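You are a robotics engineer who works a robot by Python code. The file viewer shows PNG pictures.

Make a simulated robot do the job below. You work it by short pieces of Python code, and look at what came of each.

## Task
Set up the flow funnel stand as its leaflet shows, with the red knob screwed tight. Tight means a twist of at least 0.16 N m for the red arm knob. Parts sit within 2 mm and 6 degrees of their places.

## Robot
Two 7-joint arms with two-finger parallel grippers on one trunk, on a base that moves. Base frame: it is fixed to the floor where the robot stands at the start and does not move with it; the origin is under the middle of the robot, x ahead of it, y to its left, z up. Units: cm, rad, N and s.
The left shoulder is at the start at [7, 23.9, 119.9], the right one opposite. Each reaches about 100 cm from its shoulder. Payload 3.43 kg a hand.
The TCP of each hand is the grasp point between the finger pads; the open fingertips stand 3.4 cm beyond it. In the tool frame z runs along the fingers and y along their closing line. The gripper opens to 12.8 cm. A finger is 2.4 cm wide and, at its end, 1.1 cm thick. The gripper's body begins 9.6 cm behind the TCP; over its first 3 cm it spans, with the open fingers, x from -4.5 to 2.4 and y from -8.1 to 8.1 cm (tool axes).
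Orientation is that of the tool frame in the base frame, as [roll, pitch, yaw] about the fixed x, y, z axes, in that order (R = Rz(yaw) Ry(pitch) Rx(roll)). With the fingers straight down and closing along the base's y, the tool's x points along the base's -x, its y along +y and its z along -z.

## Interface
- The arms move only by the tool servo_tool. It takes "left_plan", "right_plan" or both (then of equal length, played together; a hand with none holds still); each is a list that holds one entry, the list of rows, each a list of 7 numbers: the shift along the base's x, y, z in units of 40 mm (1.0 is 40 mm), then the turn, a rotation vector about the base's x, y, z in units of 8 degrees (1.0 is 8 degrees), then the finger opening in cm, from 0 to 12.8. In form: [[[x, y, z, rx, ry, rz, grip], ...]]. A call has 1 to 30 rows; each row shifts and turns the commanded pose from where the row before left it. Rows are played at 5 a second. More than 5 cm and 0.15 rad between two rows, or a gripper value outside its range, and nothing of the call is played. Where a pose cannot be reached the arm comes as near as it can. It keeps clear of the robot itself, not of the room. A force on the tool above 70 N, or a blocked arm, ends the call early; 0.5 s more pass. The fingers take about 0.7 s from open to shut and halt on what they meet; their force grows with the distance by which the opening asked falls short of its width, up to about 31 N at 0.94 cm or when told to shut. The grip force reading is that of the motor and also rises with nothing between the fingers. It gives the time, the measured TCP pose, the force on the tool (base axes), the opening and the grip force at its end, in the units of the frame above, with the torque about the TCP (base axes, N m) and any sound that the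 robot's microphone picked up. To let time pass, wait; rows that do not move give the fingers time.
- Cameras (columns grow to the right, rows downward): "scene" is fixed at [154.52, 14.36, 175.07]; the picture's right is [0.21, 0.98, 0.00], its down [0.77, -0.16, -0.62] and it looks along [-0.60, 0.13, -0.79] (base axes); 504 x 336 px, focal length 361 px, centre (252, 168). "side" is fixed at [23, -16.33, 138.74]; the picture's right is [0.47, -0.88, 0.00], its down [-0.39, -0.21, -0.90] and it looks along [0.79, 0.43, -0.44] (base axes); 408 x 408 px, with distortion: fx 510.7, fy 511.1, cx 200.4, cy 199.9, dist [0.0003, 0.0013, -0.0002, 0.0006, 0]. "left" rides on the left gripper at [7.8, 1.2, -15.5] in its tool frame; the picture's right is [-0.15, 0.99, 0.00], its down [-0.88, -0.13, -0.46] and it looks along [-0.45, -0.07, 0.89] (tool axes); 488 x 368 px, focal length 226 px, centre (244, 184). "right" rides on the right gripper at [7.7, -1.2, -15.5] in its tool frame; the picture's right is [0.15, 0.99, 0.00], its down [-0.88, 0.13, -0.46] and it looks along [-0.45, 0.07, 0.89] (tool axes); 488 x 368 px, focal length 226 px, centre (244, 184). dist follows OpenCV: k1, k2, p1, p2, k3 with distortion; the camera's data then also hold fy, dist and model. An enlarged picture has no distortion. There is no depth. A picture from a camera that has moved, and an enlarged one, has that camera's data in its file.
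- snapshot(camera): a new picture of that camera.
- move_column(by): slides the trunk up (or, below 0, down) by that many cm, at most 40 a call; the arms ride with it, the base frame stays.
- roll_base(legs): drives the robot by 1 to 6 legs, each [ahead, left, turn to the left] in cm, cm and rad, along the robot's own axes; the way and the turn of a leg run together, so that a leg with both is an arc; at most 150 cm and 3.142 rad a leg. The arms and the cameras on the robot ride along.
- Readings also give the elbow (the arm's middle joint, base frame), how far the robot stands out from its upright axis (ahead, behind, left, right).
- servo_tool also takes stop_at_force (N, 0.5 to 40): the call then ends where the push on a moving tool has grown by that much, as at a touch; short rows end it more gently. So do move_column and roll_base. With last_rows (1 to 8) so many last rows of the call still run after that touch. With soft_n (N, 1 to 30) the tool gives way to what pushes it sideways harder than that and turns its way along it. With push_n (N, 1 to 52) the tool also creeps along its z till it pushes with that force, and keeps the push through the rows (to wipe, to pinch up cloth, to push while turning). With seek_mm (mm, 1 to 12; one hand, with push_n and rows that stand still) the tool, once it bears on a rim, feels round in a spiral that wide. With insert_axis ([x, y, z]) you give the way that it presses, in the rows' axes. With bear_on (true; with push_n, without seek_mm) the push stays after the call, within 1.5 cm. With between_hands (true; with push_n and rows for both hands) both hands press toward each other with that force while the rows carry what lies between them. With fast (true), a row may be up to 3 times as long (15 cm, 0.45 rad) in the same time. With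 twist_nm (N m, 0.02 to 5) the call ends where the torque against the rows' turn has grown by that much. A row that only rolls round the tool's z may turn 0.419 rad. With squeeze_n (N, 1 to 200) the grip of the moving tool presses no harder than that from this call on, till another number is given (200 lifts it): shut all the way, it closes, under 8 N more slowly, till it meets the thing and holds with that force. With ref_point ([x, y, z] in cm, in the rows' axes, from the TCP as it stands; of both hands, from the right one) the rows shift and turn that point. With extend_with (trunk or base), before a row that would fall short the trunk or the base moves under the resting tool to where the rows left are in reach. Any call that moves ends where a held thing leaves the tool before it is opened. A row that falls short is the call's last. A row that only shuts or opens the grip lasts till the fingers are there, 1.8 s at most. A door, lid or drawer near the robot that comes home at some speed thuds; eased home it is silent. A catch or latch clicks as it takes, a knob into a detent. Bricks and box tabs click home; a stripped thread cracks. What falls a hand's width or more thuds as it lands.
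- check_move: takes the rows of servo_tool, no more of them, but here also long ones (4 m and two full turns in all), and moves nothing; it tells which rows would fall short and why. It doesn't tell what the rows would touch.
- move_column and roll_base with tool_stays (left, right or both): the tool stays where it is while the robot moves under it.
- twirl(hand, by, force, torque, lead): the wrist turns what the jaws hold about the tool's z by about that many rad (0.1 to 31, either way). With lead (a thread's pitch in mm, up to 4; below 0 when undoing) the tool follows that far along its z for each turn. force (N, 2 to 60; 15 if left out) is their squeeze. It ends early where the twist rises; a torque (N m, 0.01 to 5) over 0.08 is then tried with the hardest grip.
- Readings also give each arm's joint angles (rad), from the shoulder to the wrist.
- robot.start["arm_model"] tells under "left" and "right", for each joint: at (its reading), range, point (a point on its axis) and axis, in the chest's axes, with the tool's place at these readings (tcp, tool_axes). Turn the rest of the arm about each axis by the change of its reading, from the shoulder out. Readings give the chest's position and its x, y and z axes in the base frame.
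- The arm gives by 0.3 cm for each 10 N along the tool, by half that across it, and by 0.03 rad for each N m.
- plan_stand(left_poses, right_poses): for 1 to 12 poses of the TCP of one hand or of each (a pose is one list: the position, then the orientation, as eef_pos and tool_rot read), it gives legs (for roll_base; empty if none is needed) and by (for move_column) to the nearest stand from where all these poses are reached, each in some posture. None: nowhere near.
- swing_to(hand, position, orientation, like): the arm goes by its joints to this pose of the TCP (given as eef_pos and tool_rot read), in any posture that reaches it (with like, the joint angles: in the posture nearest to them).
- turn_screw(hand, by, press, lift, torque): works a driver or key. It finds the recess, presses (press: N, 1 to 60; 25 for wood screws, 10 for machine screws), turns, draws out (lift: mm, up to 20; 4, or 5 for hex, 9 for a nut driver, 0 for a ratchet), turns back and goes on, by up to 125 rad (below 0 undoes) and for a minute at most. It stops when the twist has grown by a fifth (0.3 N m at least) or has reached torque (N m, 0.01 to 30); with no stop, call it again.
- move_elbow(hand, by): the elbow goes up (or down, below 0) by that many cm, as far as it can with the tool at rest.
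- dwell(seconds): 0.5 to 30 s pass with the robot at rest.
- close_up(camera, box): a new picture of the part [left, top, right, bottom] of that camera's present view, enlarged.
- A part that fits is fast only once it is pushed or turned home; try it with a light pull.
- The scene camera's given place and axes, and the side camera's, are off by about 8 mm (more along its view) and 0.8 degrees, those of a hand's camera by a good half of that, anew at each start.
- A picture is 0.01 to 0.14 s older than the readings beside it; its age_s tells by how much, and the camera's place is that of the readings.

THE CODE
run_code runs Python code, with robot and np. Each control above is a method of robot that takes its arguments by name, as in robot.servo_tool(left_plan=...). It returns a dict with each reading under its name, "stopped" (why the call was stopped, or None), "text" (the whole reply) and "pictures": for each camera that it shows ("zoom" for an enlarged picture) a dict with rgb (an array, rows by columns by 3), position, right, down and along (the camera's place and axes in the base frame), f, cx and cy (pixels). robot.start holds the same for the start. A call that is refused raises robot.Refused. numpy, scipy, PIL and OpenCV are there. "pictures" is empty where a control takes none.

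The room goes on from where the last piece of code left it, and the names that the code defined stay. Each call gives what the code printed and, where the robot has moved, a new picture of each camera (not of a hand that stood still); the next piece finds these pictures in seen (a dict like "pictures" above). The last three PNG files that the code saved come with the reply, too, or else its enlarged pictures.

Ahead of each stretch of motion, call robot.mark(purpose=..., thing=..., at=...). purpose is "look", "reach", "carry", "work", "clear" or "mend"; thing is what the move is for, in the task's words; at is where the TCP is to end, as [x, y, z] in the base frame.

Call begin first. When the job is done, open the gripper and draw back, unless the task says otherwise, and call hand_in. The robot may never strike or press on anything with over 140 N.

Request:
begin()

```text
The code runs in /workdir/runs/start0.
time_s: 0.0
left_eef_pos: [54.18, 45.14, 111.07]
left_tool_rot: [3.14, 0.0, 3.141]
left_force: [0.1, -0.5, 0.0]
left_moment: [0.04, -0.02, 0.04]
left_opening: 12.8
left_grip_force: 0.0
left_joint angles: [1.672, -0.321, 1.285, 1.794, 1.405, 1.857, 1.63]
left_elbow: [48.37, 13.58, 125.16]
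right_eef_pos: [69.3, -10.13, 111.8]
right_tool_rot: [3.14, 0.0, 3.139]
right_force: [0.3, -0.6, -0.4]
right_moment: [0.01, 0.03, -0.01]
right_opening: 12.8
right_grip_force: 0.0
right_joint angles: [1.796, 0.349, -1.52, 1.295, -1.403, 1.747, -2.173]
right_elbow: [47.29, -35.38, 129.27]
trunk travel left (down, up): [-67.9, 26.1]
robot x, y, heading: [0.08, -0.14, 0.002]
stands out: [74.7, 29.9, 53.4, 43.0]
chest position: [0.54, 0.07, 119.81]
chest axes: [[1.0, 0.0, -0.0049], [0.0, 1.0, 0.0], [0.0049, 0.0, 1.0]]
at 0 s; pictures: scene, right, left, side
```

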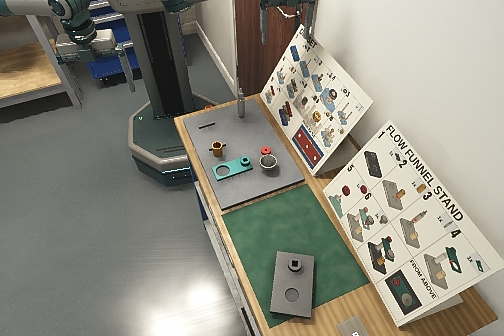

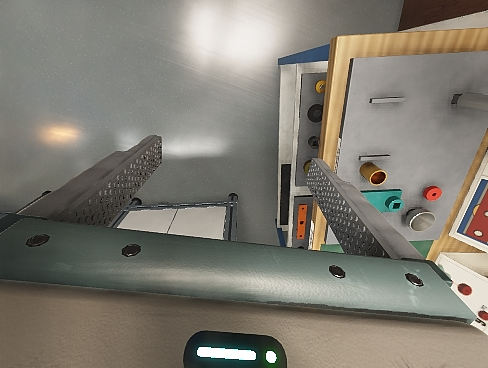

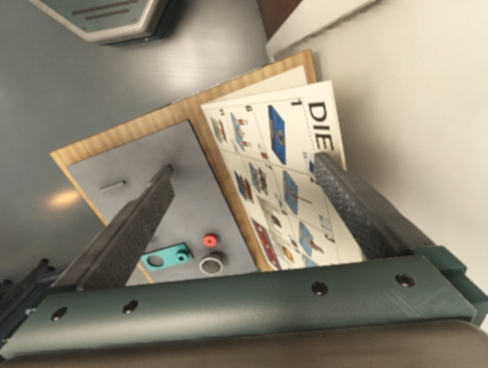

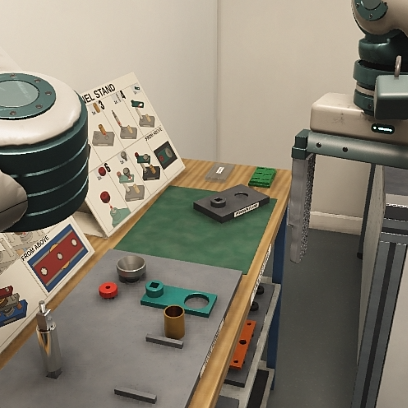

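```python
from PIL import Image
import os
print(os.getcwd())
print({k:(v if k not in('pictures',) else list(v.keys())) for k,v in robot.start.items() if k!='text'})
def save(p,name,s=1):
    im=Image.fromarray(np.asarray(p['rgb']).astype(np.uint8))
    if s!=1: im=im.resize((int(im.width*s),int(im.height*s)),Image.LANCZOS)
    im.save(name); return im
r=robot.close_up(camera='scene',box=[320,115,504,325])
print(r['text']); print({k:v for k,v in r['pictures']['zoom'].items() if k!='rgb'}, r['pictures']['zoom']['rgb'].shape)
save(r['pictures']['zoom'],'leaf.png')
```

```text
/workdir/runs/start0
{'stopped': None, 'time_s': 0.0, 'left_eef_pos': [54.18, 45.14, 111.07], 'left_tool_rot': [3.14, 0.0, 3.141], 'left_force': [0.1, -0.5, 0.0], 'left_moment': [0.04, -0.02, 0.04], 'left_opening': 12.8, 'left_grip_force': 0.0, 'left_joint angles': [1.672, -0.321, 1.285, 1.794, 1.405, 1.857, 1.63], 'left_elbow': [48.37, 13.58, 125.16], 'right_eef_pos': [69.3, -10.13, 111.8], 'right_tool_rot': [3.14, 0.0, 3.139], 'right_force': [0.3, -0.6, -0.4], 'right_moment': [0.01, 0.03, -0.01], 'right_opening': 12.8, 'right_grip_force': 0.0, 'right_joint angles': [1.796, 0.349, -1.52, 1.295, -1.403, 1.747, -2.173], 'right_elbow': [47.29, -35.38, 129.27], 'trunk travel left (down, up)': [-67.9, 26.1], 'robot x, y, heading': [0.08, -0.14, 0.002], 'stands out': [74.7, 29.9, 53.4, 43.0], 'chest position': [0.54, 0.07, 119.81], 'chest axes': [[1.0, 0.0, -0.0049], [0.0, 1.0, 0.0], [0.0049, 0.0, 1.0]], 'pictures': ['scene', 'right', 'left', 'side'], 'arm_model': {'left': {'at': [1.6715, -0.32062, 1.28439, 1.79367, 1.40534, 1.8572, 1.63066], 'range': [[-1.15192, 2.96706], [-0.40143, 2.56563], [-2.56563, 2.56563], [0.03491, 2.51327], [-2.86234, 2.86234], [-2.00713, 2.00713], [-3.00197, 3.00197]], 'point':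 [[6.41, 16.33, 0.07], [6.41, 23.94, 0.07], [18.54, 19.89, 1.35], [47.73, 13.41, 5.37], [51.53, 23.38, 8.96], [52.8, 45.29, 15.44], [52.85, 45.29, 9.94]], 'axis': [[0.0, -1.0, 0.0], [-0.1053, 0.0, 0.9944], [-0.9437, 0.3152, -0.0999], [-0.1896, -0.2681, 0.9446], [-0.0556, -0.9575, -0.2829], [-0.9981, 0.0606, -0.0088], [-0.0088, 0.0001, 1.0]], 'slides': [False, False, False, False, False, False, False], 'tcp': [53.01, 45.29, -8.16], 'tool_axes': [[-1.0, 0.0008, -0.0088], [0.0008, 1.0, -0.0001], [0.0088, -0.0001, -1.0]]}, 'right': {'at': [1.79647, 0.34907, -1.52088, 1.29591, -1.40237, 1.74655, -2.17293], 'range': [[-1.15192, 2.96706], [-0.40143, 2.56563], [-2.56563, 2.56563], [0.03491, 2.51327], [-2.86234, 2.86234], [-2.00713, 2.00713], [-3.00197, 3.00197]], 'point': [[6.41, -16.33, 0.07], [6.41, -23.95, 0.07], [18.17, -28.34, 2.83], [46.65, -35.53, 9.68], [55.25, -28.71, 12.18], [68.0, -10.16, 16.3], [68.06, -10.16, 10.8]], 'axis': [[0.0, -1.0, 0.0], [0.2285, 0.0, -0.9736], [0.9149, -0.3419, 0.2147], [-0.2448, -0.0469, 0.9684], [0.5574, 0.8105, 0.1801], [-0.8232, 0.5678, -0.0075], [0.0092, 0.0001, -1.0]], 'slides': [False, False, False, False, False, False, False], 'tcp': [68.22, -10.15, -7.3], 'tool_axes': [[-1.0, 0.0016, -0.0092], [0.0016, 1.0, 0.0002], [0.0092, 0.0001, -1.0]]}}}
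1.60 times; it has an f, cx and cy of its own
{'position': array([154.52,  14.36, 175.07]), 'right': array([0.2092, 0.9779, 0.    ]), 'down': array([ 0.7706, -0.1649, -0.6156]), 'along': array([-0.6019,  0.1288, -0.7881]), 'f': 578.0, 'cx': 100.8, 'cy': 84.8, 'age_s': 0.077} (336, 504, 3)
at 0 s; pictures: leaf.png
```

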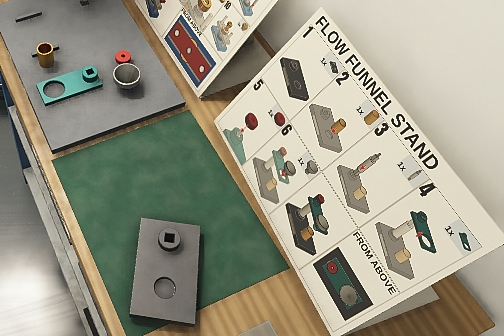

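```python
import cv2
SZ={'scene':(504,336),'side':(408,408),'left':(488,368),'right':(488,368)}
def zoom(cam,box):
    return robot.close_up(camera=cam,box=[float(b) for b in box])['pictures']['zoom']
def mosaic(cam,box,k=6):
    W,H=SZ[cam]; w,h=W/k,H/k
    x0,y0,x1,y1=box
    nx=int(np.ceil((x1-x0)/w)); ny=int(np.ceil((y1-y0)/h))
    tiles=[]
    for j in range(ny):
        for i in range(nx):
            a=min(x0+i*w,W-w); b=min(y0+j*h,H-h)
            tiles.append(zoom(cam,[a,b,a+w,b+h]))
    t0=tiles[0]
    offs=[(t0['cx']-t['cx'],t0['cy']-t['cy']) for t in tiles]
    MW=int(round(max(o[0] for o in offs)))+W; MH=int(round(max(o[1] for o in offs)))+H
    M=np.zeros((MH,MW,3),np.uint8)
    for t,o in zip(tiles,offs):
        ox,oy=int(round(o[0])),int(round(o[1]))
        hh,ww=t['rgb'].shape[:2]
        M[oy:oy+hh,ox:ox+ww]=t['rgb']
    d=dict(t0); d['rgb']=M
    d['fs']=[t['f'] for t in tiles]; d['offs']=offs
    return d
SC=mosaic('scene',[168,0,504,336])
print({k:v for k,v in SC.items() if k!='rgb'},SC['rgb'].shape)
save(SC,'sc.png')
# rectify the leaflet
def sc_px(u,v): return [(u-252)*SC['f']/361.25+SC['cx'],(v-168)*SC['f']/361.25+SC['cy']]
src=np.float32([sc_px(390,120),sc_px(512,276),sc_px(398,326),sc_px(323,190)])
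Hm=cv2.getPerspectiveTransform(src,np.float32([[20,20],[1580,20],[1580,1080],[20,1080]]))
Image.fromarray(cv2.warpPerspective(SC['rgb'],Hm,(1600,1100),flags=cv2.INTER_CUBIC)).save('leaf.png')
```

```text
{'position': array([154.52,  14.36, 175.07]), 'right': array([0.2092, 0.9779, 0.    ]), 'down': array([ 0.7706, -0.1649, -0.6156]), 'along': array([-0.6019,  0.1288, -0.7881]), 'f': 2167.5, 'cx': 504.0, 'cy': 1008.0, 'age_s': 0.077, 'fs': [2167.5, 2167.5, 2167.5, 2167.5, 2167.5, 2167.5, 2167.5, 2167.5, 2167.5, 2167.5, 2167.5, 2167.5, 2167.5, 2167.5, 2167.5, 2167.5, 2167.5, 2167.5, 2167.5, 2167.5, 2167.5, 2167.5, 2167.5, 2167.5], 'offs': [(0.0, 0.0), (504.0, 0.0), (1008.0, 0.0), (1512.0, 0.0), (0.0, 336.0), (504.0, 336.0), (1008.0, 336.0), (1512.0, 336.0), (0.0, 672.0), (504.0, 672.0), (1008.0, 672.0), (1512.0, 672.0), (0.0, 1008.0), (504.0, 1008.0), (1008.0, 1008.0), (1512.0, 1008.0), (0.0, 1344.0), (504.0, 1344.0), (1008.0, 1344.0), (1512.0, 1344.0), (0.0, 1680.0), (504.0, 1680.0), (1008.0, 1680.0), (1512.0, 1680.0)]} (2016, 2016, 3)
at 0 s; pictures: leaf.png
```

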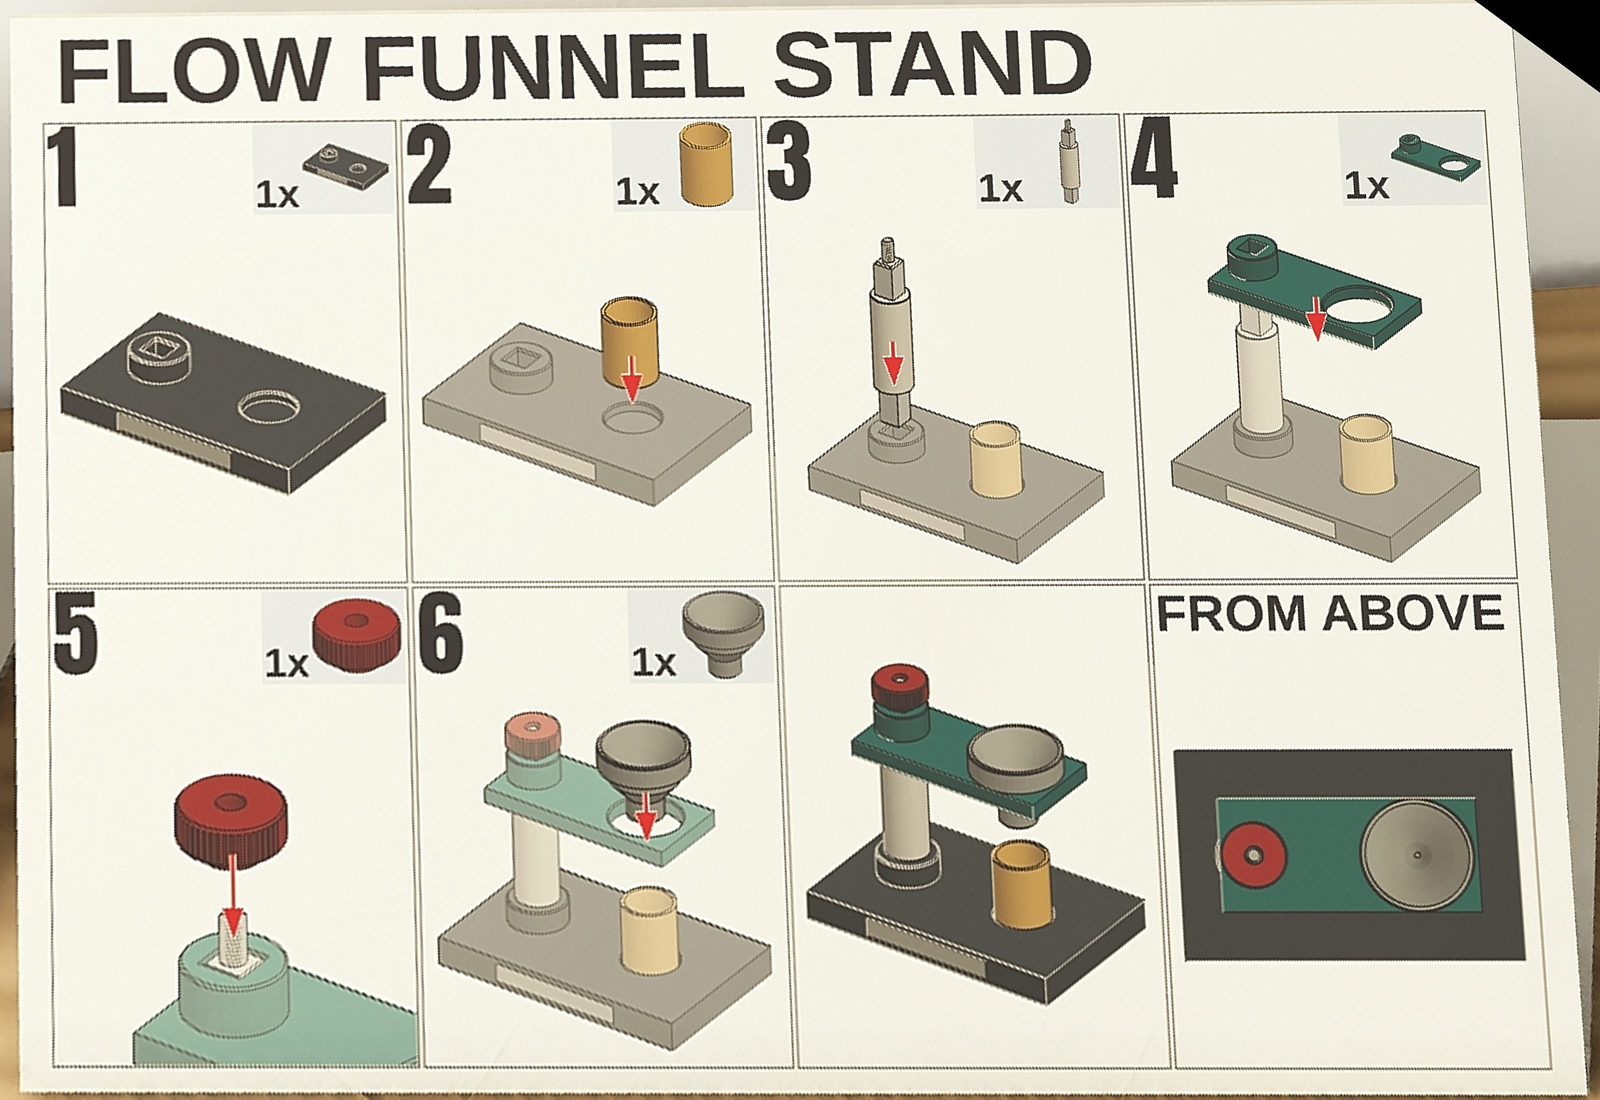

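```python
SD=mosaic('side',[0,136,340,408])
print({k:v for k,v in SD.items() if k not in('rgb','fs','offs')},SD['rgb'].shape, SD['offs'][:7],SD['fs'][:3])
save(SD,'sd.png')
Image.fromarray(SC['rgb'][480:1300,0:900]).resize((1440,1312),Image.LANCZOS).save('sc_a.png')
Image.fromarray(SC['rgb'][1400:2016,450:1350]).resize((1440,986),Image.LANCZOS).save('sc_b.png')
```

```text
{'position': array([ 23.  , -16.33, 138.74]), 'right': array([ 0.4745, -0.8802,  0.    ]), 'down': array([-0.3895, -0.21  , -0.8968]), 'along': array([ 0.7894,  0.4256, -0.4424]), 'f': 3060.3, 'cx': 1201.7, 'cy': 383.0, 'age_s': 0.079} (1631, 2040, 3) [(0.0, 0.0), (408.0, 0.0), (815.5, -0.19999999999998863), (1223.5, 0.0), (1631.0, 0.0), (0.0, 407.5), (408.0, 407.5)] [3060.3, 3060.3, 3064.1]
at 0 s; pictures: sc_a.png, sc_b.png
```

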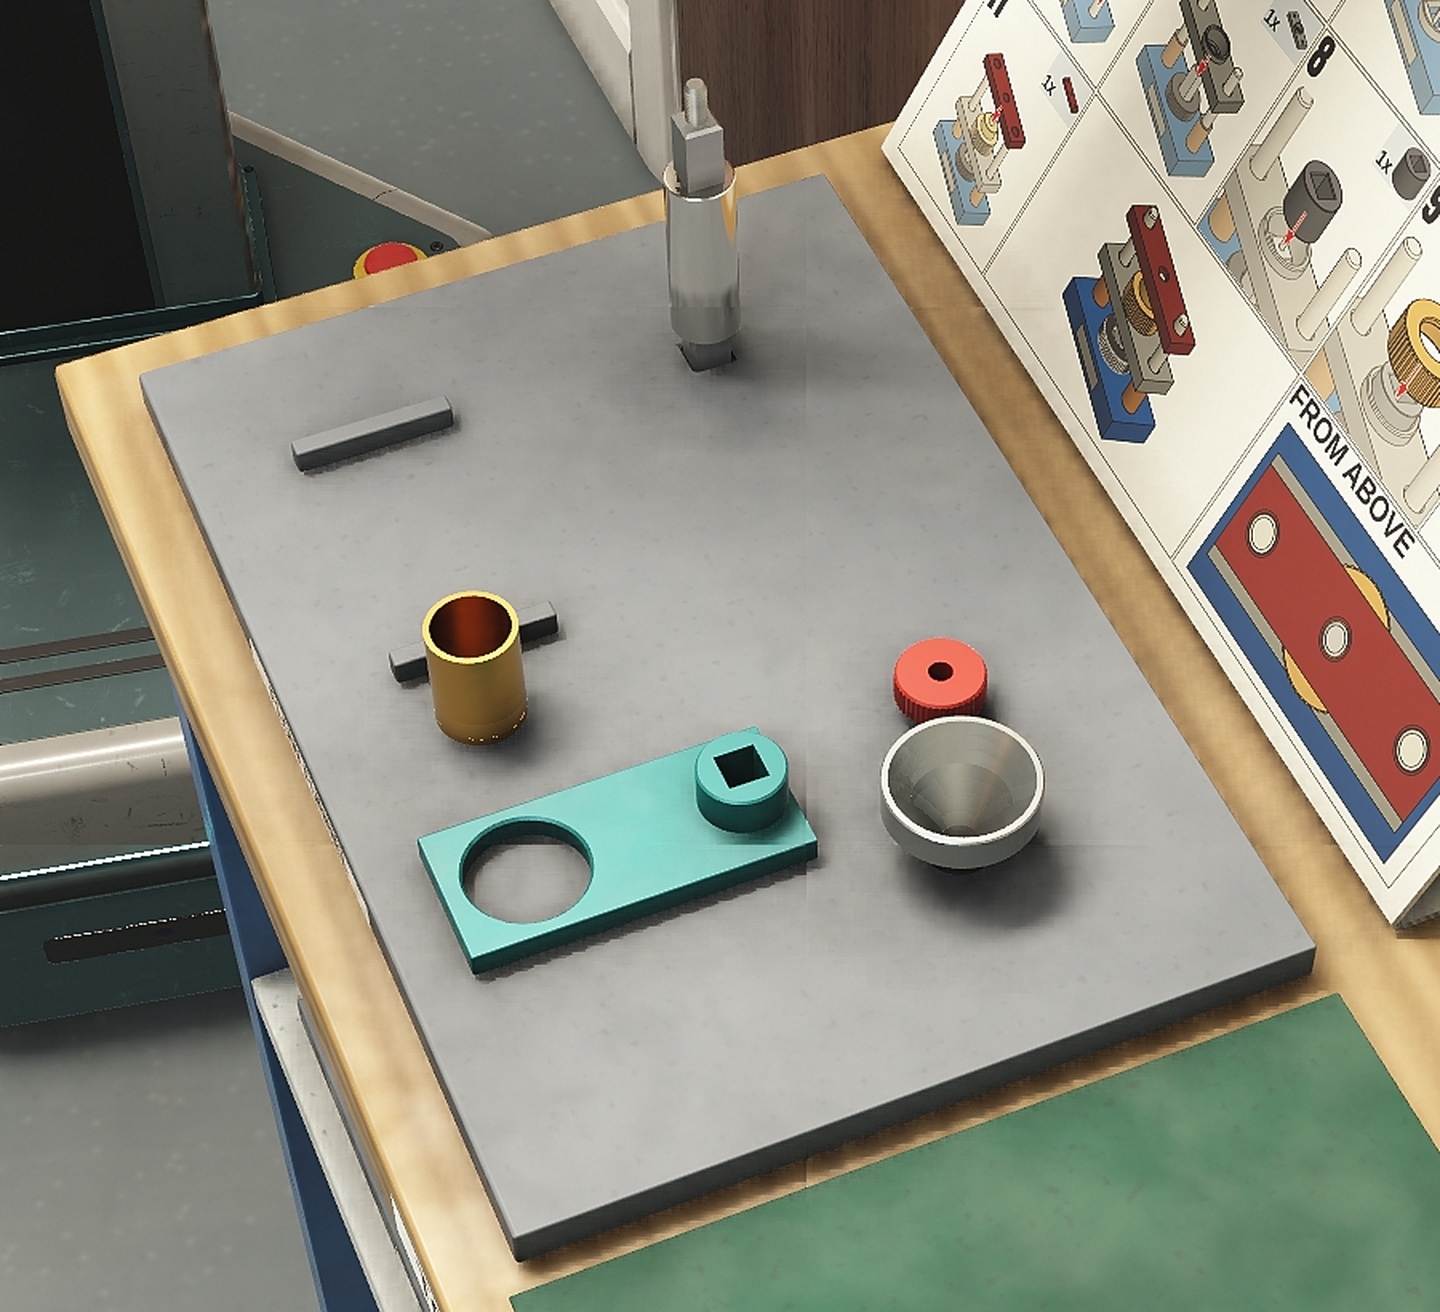

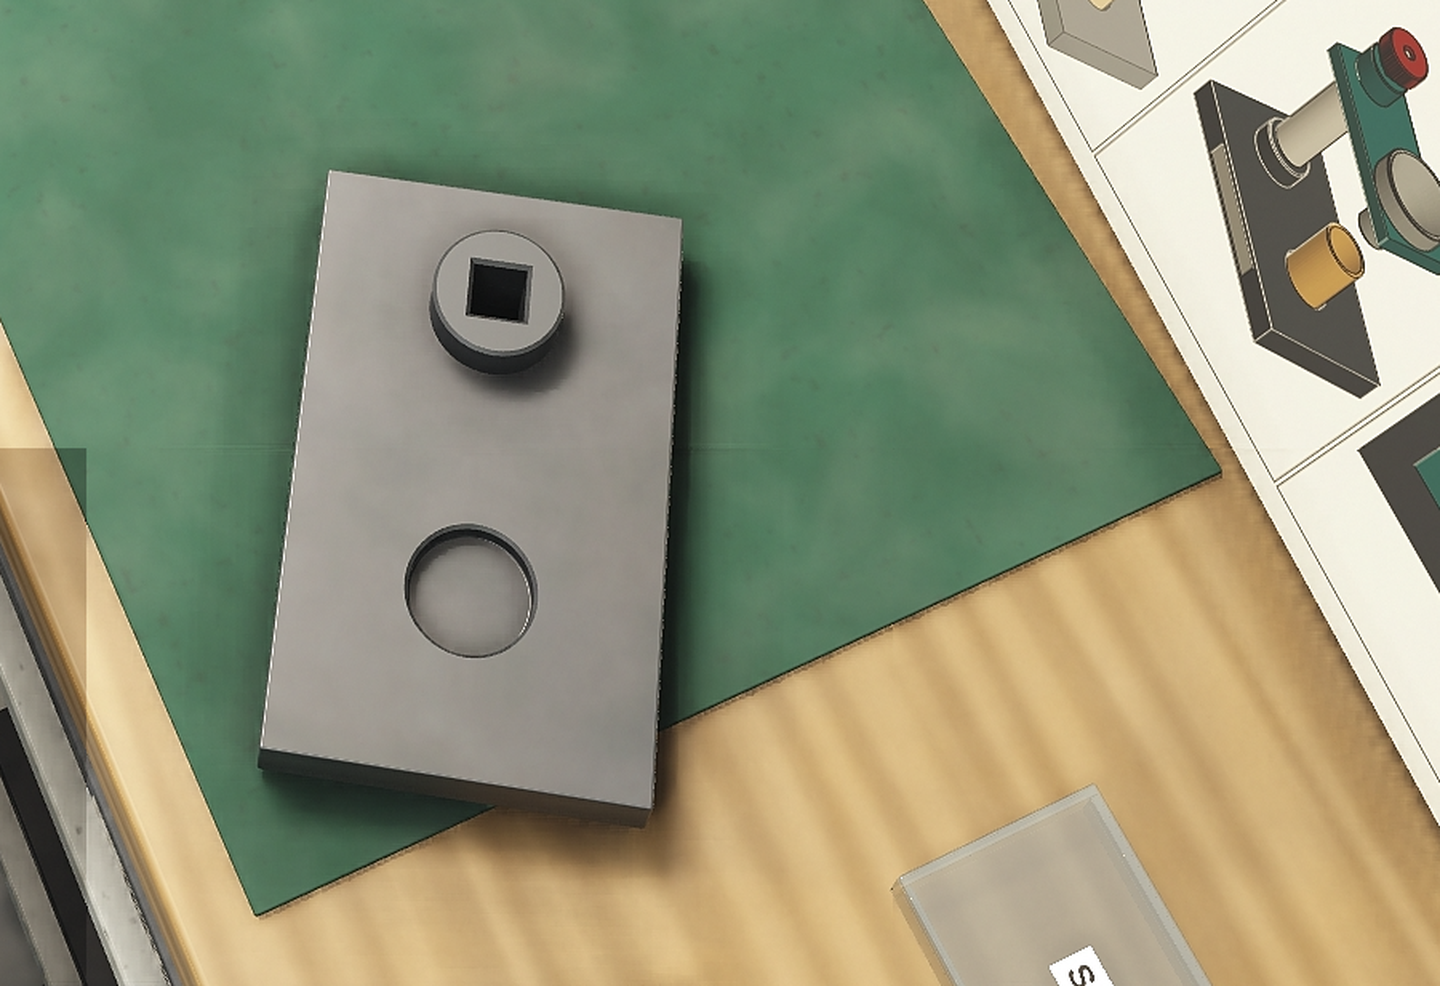

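View /workdir/runs/start0/sd.png

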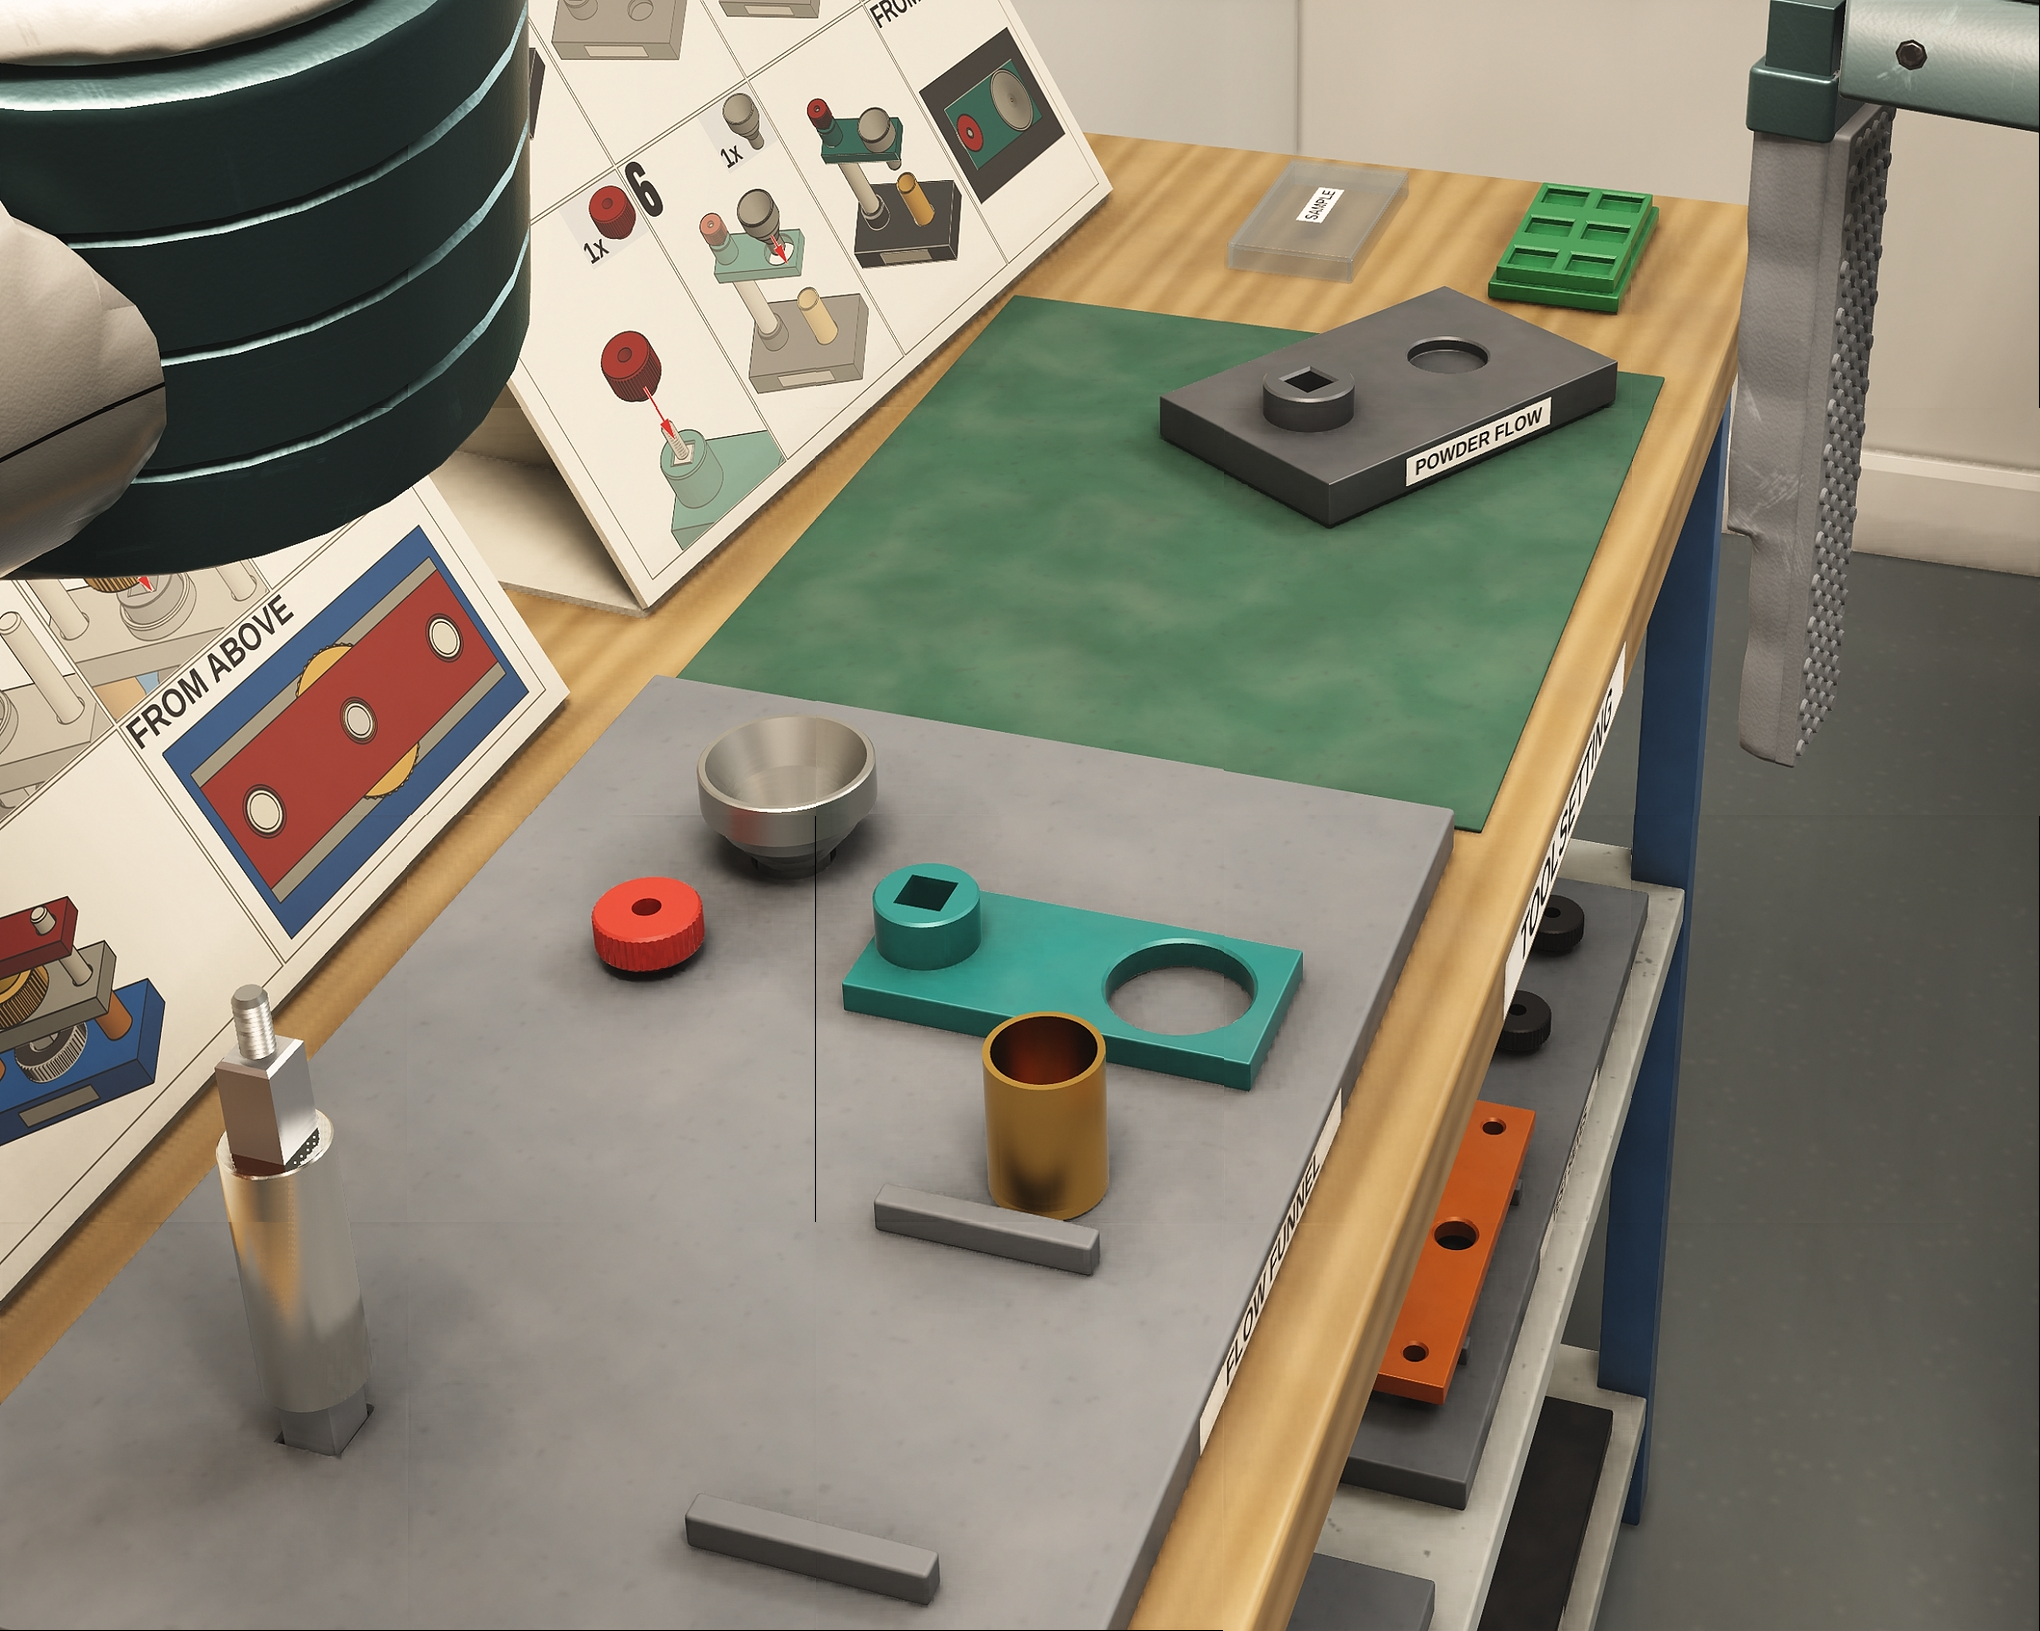

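```python
R0=mosaic('right',[325,20,488,265],k=4)
L0=mosaic('left',[40,100,284,284],k=4)
print({k:v for k,v in R0.items() if k not in('rgb',)},R0['rgb'].shape)
print({k:v for k,v in L0.items() if k not in('rgb',)},L0['rgb'].shape)
save(R0,'r0.png'); save(L0,'l0.png')
O=mosaic('scene',[0,0,504,336],k=3); save(O,'ov.png')
```

```text
{'position': array([ 61.6 , -11.38, 127.33]), 'right': array([-0.146 ,  0.9893,  0.0014]), 'down': array([0.8802, 0.1292, 0.4567]), 'along': array([ 0.4516,  0.0679, -0.8897]), 'f': 904.3, 'cx': -324.0, 'cy': 656.0, 'age_s': 0.015, 'fs': [904.3, 904.3, 904.3, 904.3, 904.3, 904.3], 'offs': [(0.0, 0.0), (164.0, 0.0), (0.0, 368.0), (164.0, 368.0), (0.0, 736.0), (164.0, 736.0)]} (1104, 652, 3)
{'position': array([ 46.31,  46.35, 126.46]), 'right': array([1.470e-01, 9.891e-01, 6.000e-04]), 'down': array([ 0.8812, -0.1313,  0.4542]), 'along': array([ 0.4493, -0.0662, -0.8909]), 'f': 904.3, 'cx': 816.0, 'cy': 336.0, 'age_s': 0.018, 'fs': [904.3, 904.3, 904.3, 904.3], 'offs': [(0.0, 0.0), (488.0, 0.0), (0.0, 368.0), (488.0, 368.0)]} (736, 976, 3)
at 0 s; pictures: r0.png, l0.png, ov.png
```

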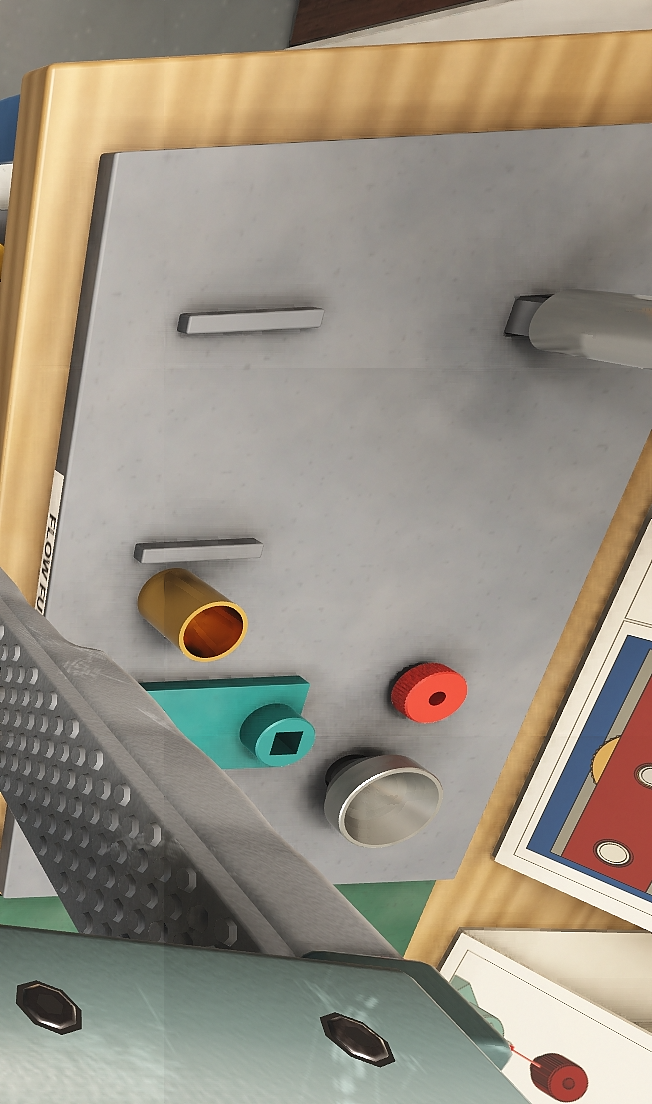

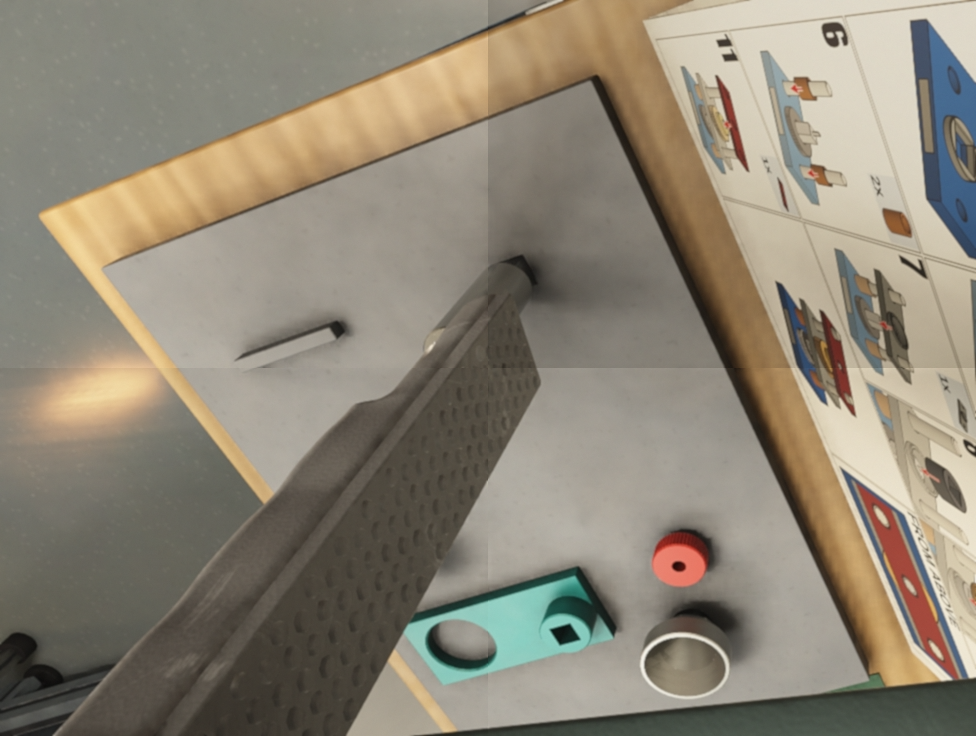

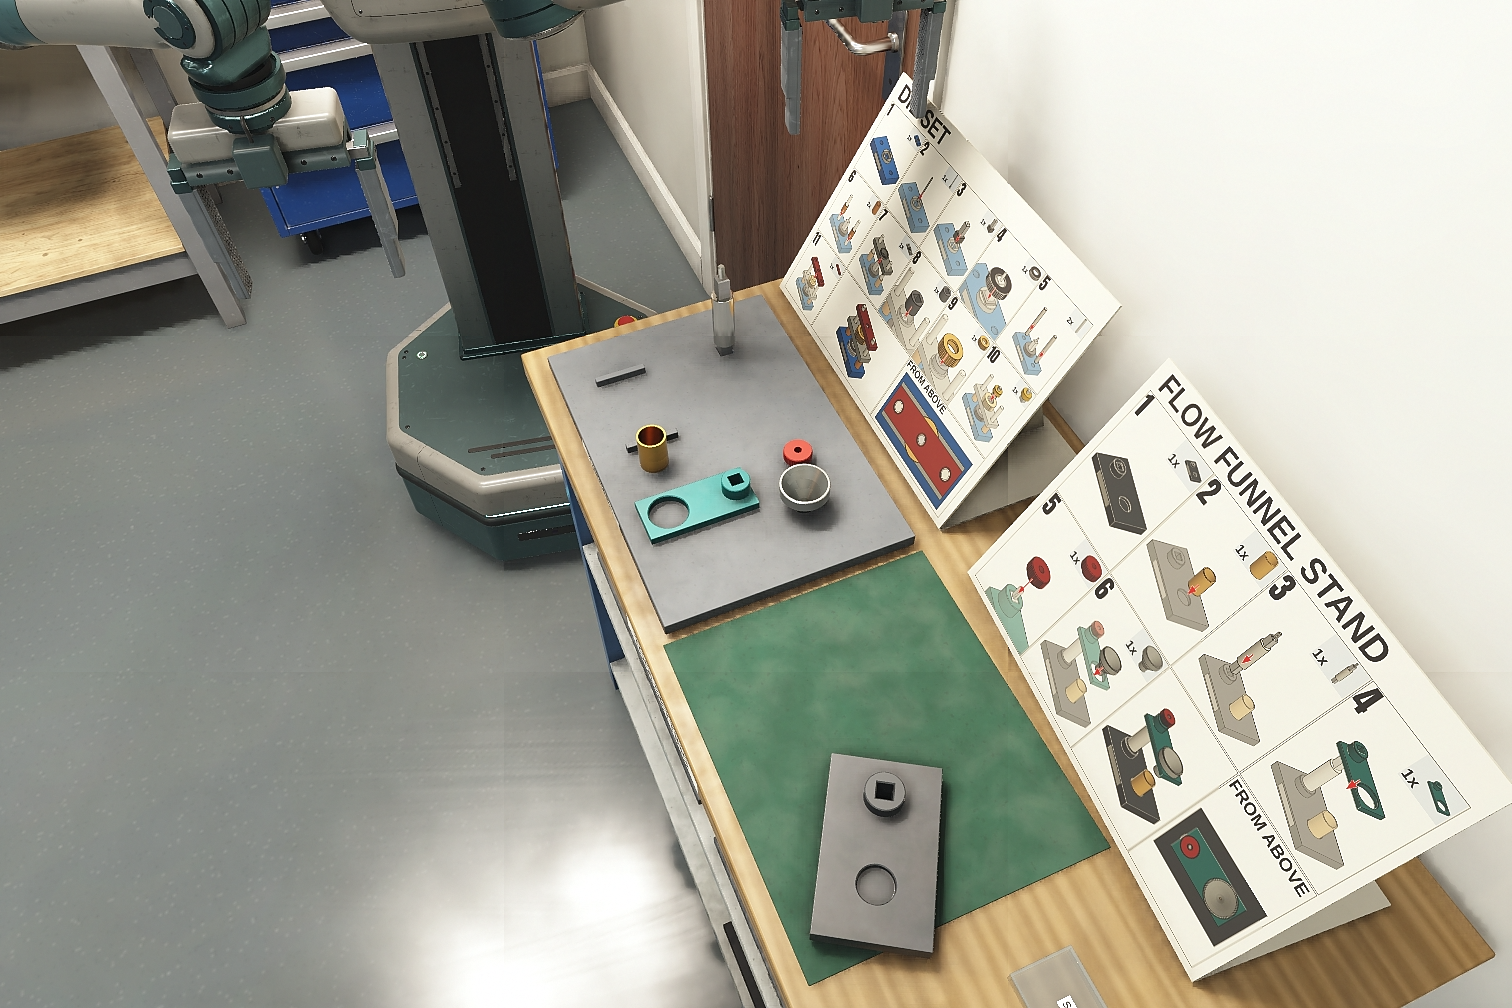

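```python
from scipy.optimize import least_squares
from scipy.spatial.transform import Rotation as Rot
np.set_printoptions(precision=3,suppress=True,linewidth=160)
def cam(p):
    R=np.array([p['right'],p['down'],p['along']],float).T
    U,_,Vt=np.linalg.svd(R); R=U@Vt
    return dict(c=np.array(p['position'],float),R=R,f=p['f'],cx=p['cx'],cy=p['cy'])
def adj(C,d):
    D=dict(C); D['c']=C['c']+C['R']@d[:3]; D['R']=C['R']@Rot.from_rotvec(d[3:6]).as_matrix(); return D
def proj(C,X):
    q=(np.asarray(X,float)-C['c'])@C['R']
    return np.stack([C['f']*q[...,0]/q[...,2]+C['cx'],C['f']*q[...,1]/q[...,2]+C['cy']],-1)
def ray(C,u):
    d=C['R']@np.array([(u[0]-C['cx'])/C['f'],(u[1]-C['cy'])/C['f'],1]); return d/np.linalg.norm(d)
def onz(C,u,z):
    d=ray(C,u); return C['c']+d*(z-C['c'][2])/d[2]
a=lambda u,v:(u/1.6,v/1.6+480); b=lambda u,v:(u/1.6+450,v/1.6+1400)
obs={
'trA':dict(sc=a(140,375),l=(103,266),r=(113,152)),
'trB':dict(sc=a(824,174),l=(593,76)),
'trC':dict(sc=a(1315,946),sd=(655,675),r=(454,878),l=(871,680)),
'trD':dict(sc=a(516,1238),sd=(1453,810),r=(5,897)),
'knob':dict(sc=a(940,671),sd=(647,907),r=(437,698),l=(679,566)),
'fun':dict(sc=a(963,779),sd=(787,764),r=(391,807),l=(685,665)),
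'cup':dict(sc=a(471,627),sd=(1044,1050),r=(214,632)),
'hub':dict(sc=a(741,766),sd=(927,893),r=(286,743),l=(565,634)),
'arm1':dict(sc=a(418,841),sd=(1251,1062)),
'arm2':dict(sc=a(474,958),sd=(1303,951),l=(443,684)),
'arm3':dict(sc=a(817,841),l=(612,637)),
'arm4':dict(sc=a(755,727),sd=(843,981),r=(309,684),l=(577,573)),
'post':dict(sc=a(695,84),sd=(249,993)),
'b1':dict(sc=b(329,170),sd=(1331,485)),'b2':dict(sc=b(682,219),sd=(1161,397)),
'b3':dict(sc=b(652,809),sd=(1444,287)),'b4':dict(sc=b(260,748),sd=(1616,361)),
'bhub':dict(sc=b(498,291),sd=(1308,381)),'brec':dict(sc=b(471,590),sd=(1448,355)),
'm1':dict(sc=b(257,915),sd=(1664,377)),'m2':dict(sc=b(1221,472),sd=(1015,295)),'m3':dict(sc=a(510,1298),sd=(1481,830)),
'tab':dict(sc=a(56,368),l=(39,215),r=(49,65)),
'lf1':dict(sc=a(1263,534),sd=(265,810)),'lf2':dict(sc=a(1336,639),sd=(358,719),r=(648,775),l=(909,586)),'lf3':dict(sc=a(1411,749),sd=(445,636),r=(613,852),l=(936,644)),
}
C0={'sc':cam(SC),'sd':cam(SD),'r':cam(R0),'l':cam(L0)}
def tri(cs,us):
    A=np.zeros((3,3));B=np.zeros(3)
    for C,u in zip(cs,us):
        d=ray(C,u);P=np.eye(3)-np.outer(d,d);A+=P;B+=P@C['c']
    return np.linalg.solve(A,B)
names=list(obs); cn=list(C0)
X0=np.array([tri([C0[k] for k in obs[n]],list(obs[n].values())) for n in names])
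sig={'sc':(0.5,0.5,0.8,.008,.008,.008),'sd':(0.5,0.5,0.8,.008,.008,.008),'r':(.3,.3,.45,.005,.005,.005),'l':(.3,.3,.45,.005,.005,.005)}
def res(x):
    Cs={k:adj(C0[k],x[6*i:6*i+6]) for i,k in enumerate(cn)}
    X=dict(zip(names,x[24:].reshape(-1,3)))
    r=[]
    for n in names:
        for k,u in obs[n].items(): r+=list((proj(Cs[k],X[n])-u)/1.2)
    for i,k in enumerate(cn): r+=list(x[6*i:6*i+6]/sig[k])
    for g in (['trA','trB','trC','trD'],['b1','b2','b3','b4','brec'],['m1','m2','m3'],['arm1','arm2','arm3','arm4']):
        z=np.array([X[n][2] for n in g]); r+=list((z-z.mean())/0.04)
    return np.array(r)
s=least_squares(res,np.r_[np.zeros(24),X0.ravel()],loss='soft_l1')
print(s.cost); print(s.x[:24].reshape(4,6))
D0={k:s.x[6*i:6*i+6] for i,k in enumerate(cn)}
C1={k:adj(C0[k],D0[k]) for k in cn}
P=dict(zip(names,s.x[24:].reshape(-1,3)))
for n in names: print(n,P[n],{k:np.round(proj(C1[k],P[n])-u,1).tolist() for k,u in obs[n].items()})
S3=mosaic('side',[0,0,408,408],k=3); save(S3,'s3.png')
R3=mosaic('right',[0,0,488,368],k=3); save(R3,'r3.png')
L3=mosaic('left',[0,0,488,368],k=2); save(L3,'l3.png')
```

```text
25.09379419334302
[[-0.517 -0.037 -0.374 -0.004 -0.013  0.004]
 [ 0.381  0.139  0.138  0.001 -0.006  0.003]
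 [ 0.267  0.275  0.325  0.001  0.005  0.005]
 [-0.039 -0.28  -0.354  0.008 -0.007  0.   ]]
trA [57.704  7.301 83.689] {'sc': [-0.2, 1.1], 'l': [-0.2, 0.1], 'r': [0.5, -0.2]}
trB [52.198 34.698 83.685] {'sc': [0.0, -0.3], 'l': [-0.0, 0.1]}
trC [92.448 42.629 83.698] {'sc': [1.4, 0.1], 'sd': [0.1, -0.4], 'r': [-0.3, -0.7], 'l': [-1.3, -0.6]}
trD [97.853 15.33  83.685] {'sc': [-0.0, -0.2], 'sd': [-0.2, -0.1], 'r': [-0.5, 0.1]}
knob [79.781 32.929 85.489] {'sc': [0.3, -0.1], 'sd': [0.4, -0.5], 'r': [0.0, -0.5], 'l': [0.1, -0.8]}
fun [85.865 32.195 87.169] {'sc': [-0.7, 0.2], 'sd': [-0.7, -1.1], 'r': [-1.2, -0.2], 'l': [0.2, -0.7]}
cup [76.748 17.475 88.199] {'sc': [0.5, -0.5], 'sd': [0.1, 0.1], 'r': [-0.3, 0.1]}
hub [83.151 25.361 86.406] {'sc': [0.0, -0.1], 'sd': [0.1, -0.1], 'r': [-0.1, 0.0], 'l': [0.1, -0.4]}
arm1 [82.663 14.531 84.745] {'sc': [0.8, -0.3], 'sd': [0.4, 0.2]}
arm2 [87.802 15.556 84.742] {'sc': [-1.0, -0.1], 'sd': [-0.2, 0.1], 'l': [0.8, 0.4]}
arm3 [85.452 27.372 84.733] {'sc': [-1.0, -0.5], 'l': [1.3, 0.5]}
arm4 [80.288 26.428 84.751] {'sc': [1.2, 0.2], 'sd': [0.1, 1.6], 'r': [0.6, 0.2], 'l': [-0.7, 2.8]}
post [61.171 28.325 96.621] {'sc': [-0.3, 0.3], 'sd': [-0.1, -0.1]}
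b1 [114.538  27.948  84.299] {'sc': [-0.7, 0.2], 'sd': [-0.5, -0.4]}
b2 [118.022  37.218  84.298] {'sc': [-0.4, 0.1], 'sd': [-0.3, -0.5]}
b3 [132.942  31.666  84.296] {'sc': [-0.1, -0.1], 'sd': [0.1, -0.4]}
b4 [129.469  22.406  84.316] {'sc': [0.4, -0.1], 'sd': [0.4, 0.5]}
bhub [119.509  31.401  85.676] {'sc': [0.4, -0.3], 'sd': [0.5, 0.2]}
brec [126.75   28.687  84.324] {'sc': [-0.2, 0.5], 'sd': [-0.5, 0.5]}
m1 [132.877  21.538  82.328] {'sc': [-0.2, 0.2], 'sd': [-0.3, 0.2]}
m2 [127.267  49.796  82.315] {'sc': [0.2, -0.3], 'sd': [0.3, -0.1]}
m3 [99.103 14.854 82.318] {'sc': [0.3, -0.2], 'sd': [0.2, -0.0]}
tab [54.921  4.099 82.191] {'sc': [-0.1, -0.3], 'l': [-0.2, -0.8], 'r': [0.0, 0.7]}
lf1 [77.043 45.037 86.626] {'sc': [-0.1, 0.1], 'sd': [-0.1, -0.0]}
lf2 [82.226 46.064 86.611] {'sc': [-0.4, 0.4], 'sd': [1.1, 0.4], 'r': [4.8, 0.5], 'l': [0.5, -0.8]}
lf3 [87.381 47.08  86.637] {'sc': [0.2, 0.1], 'sd': [-0.7, 0.3], 'r': [-0.3, -0.1], 'l': [-0.5, 5.4]}
at 0 s; pictures: s3.png, r3.png, l3.png
```

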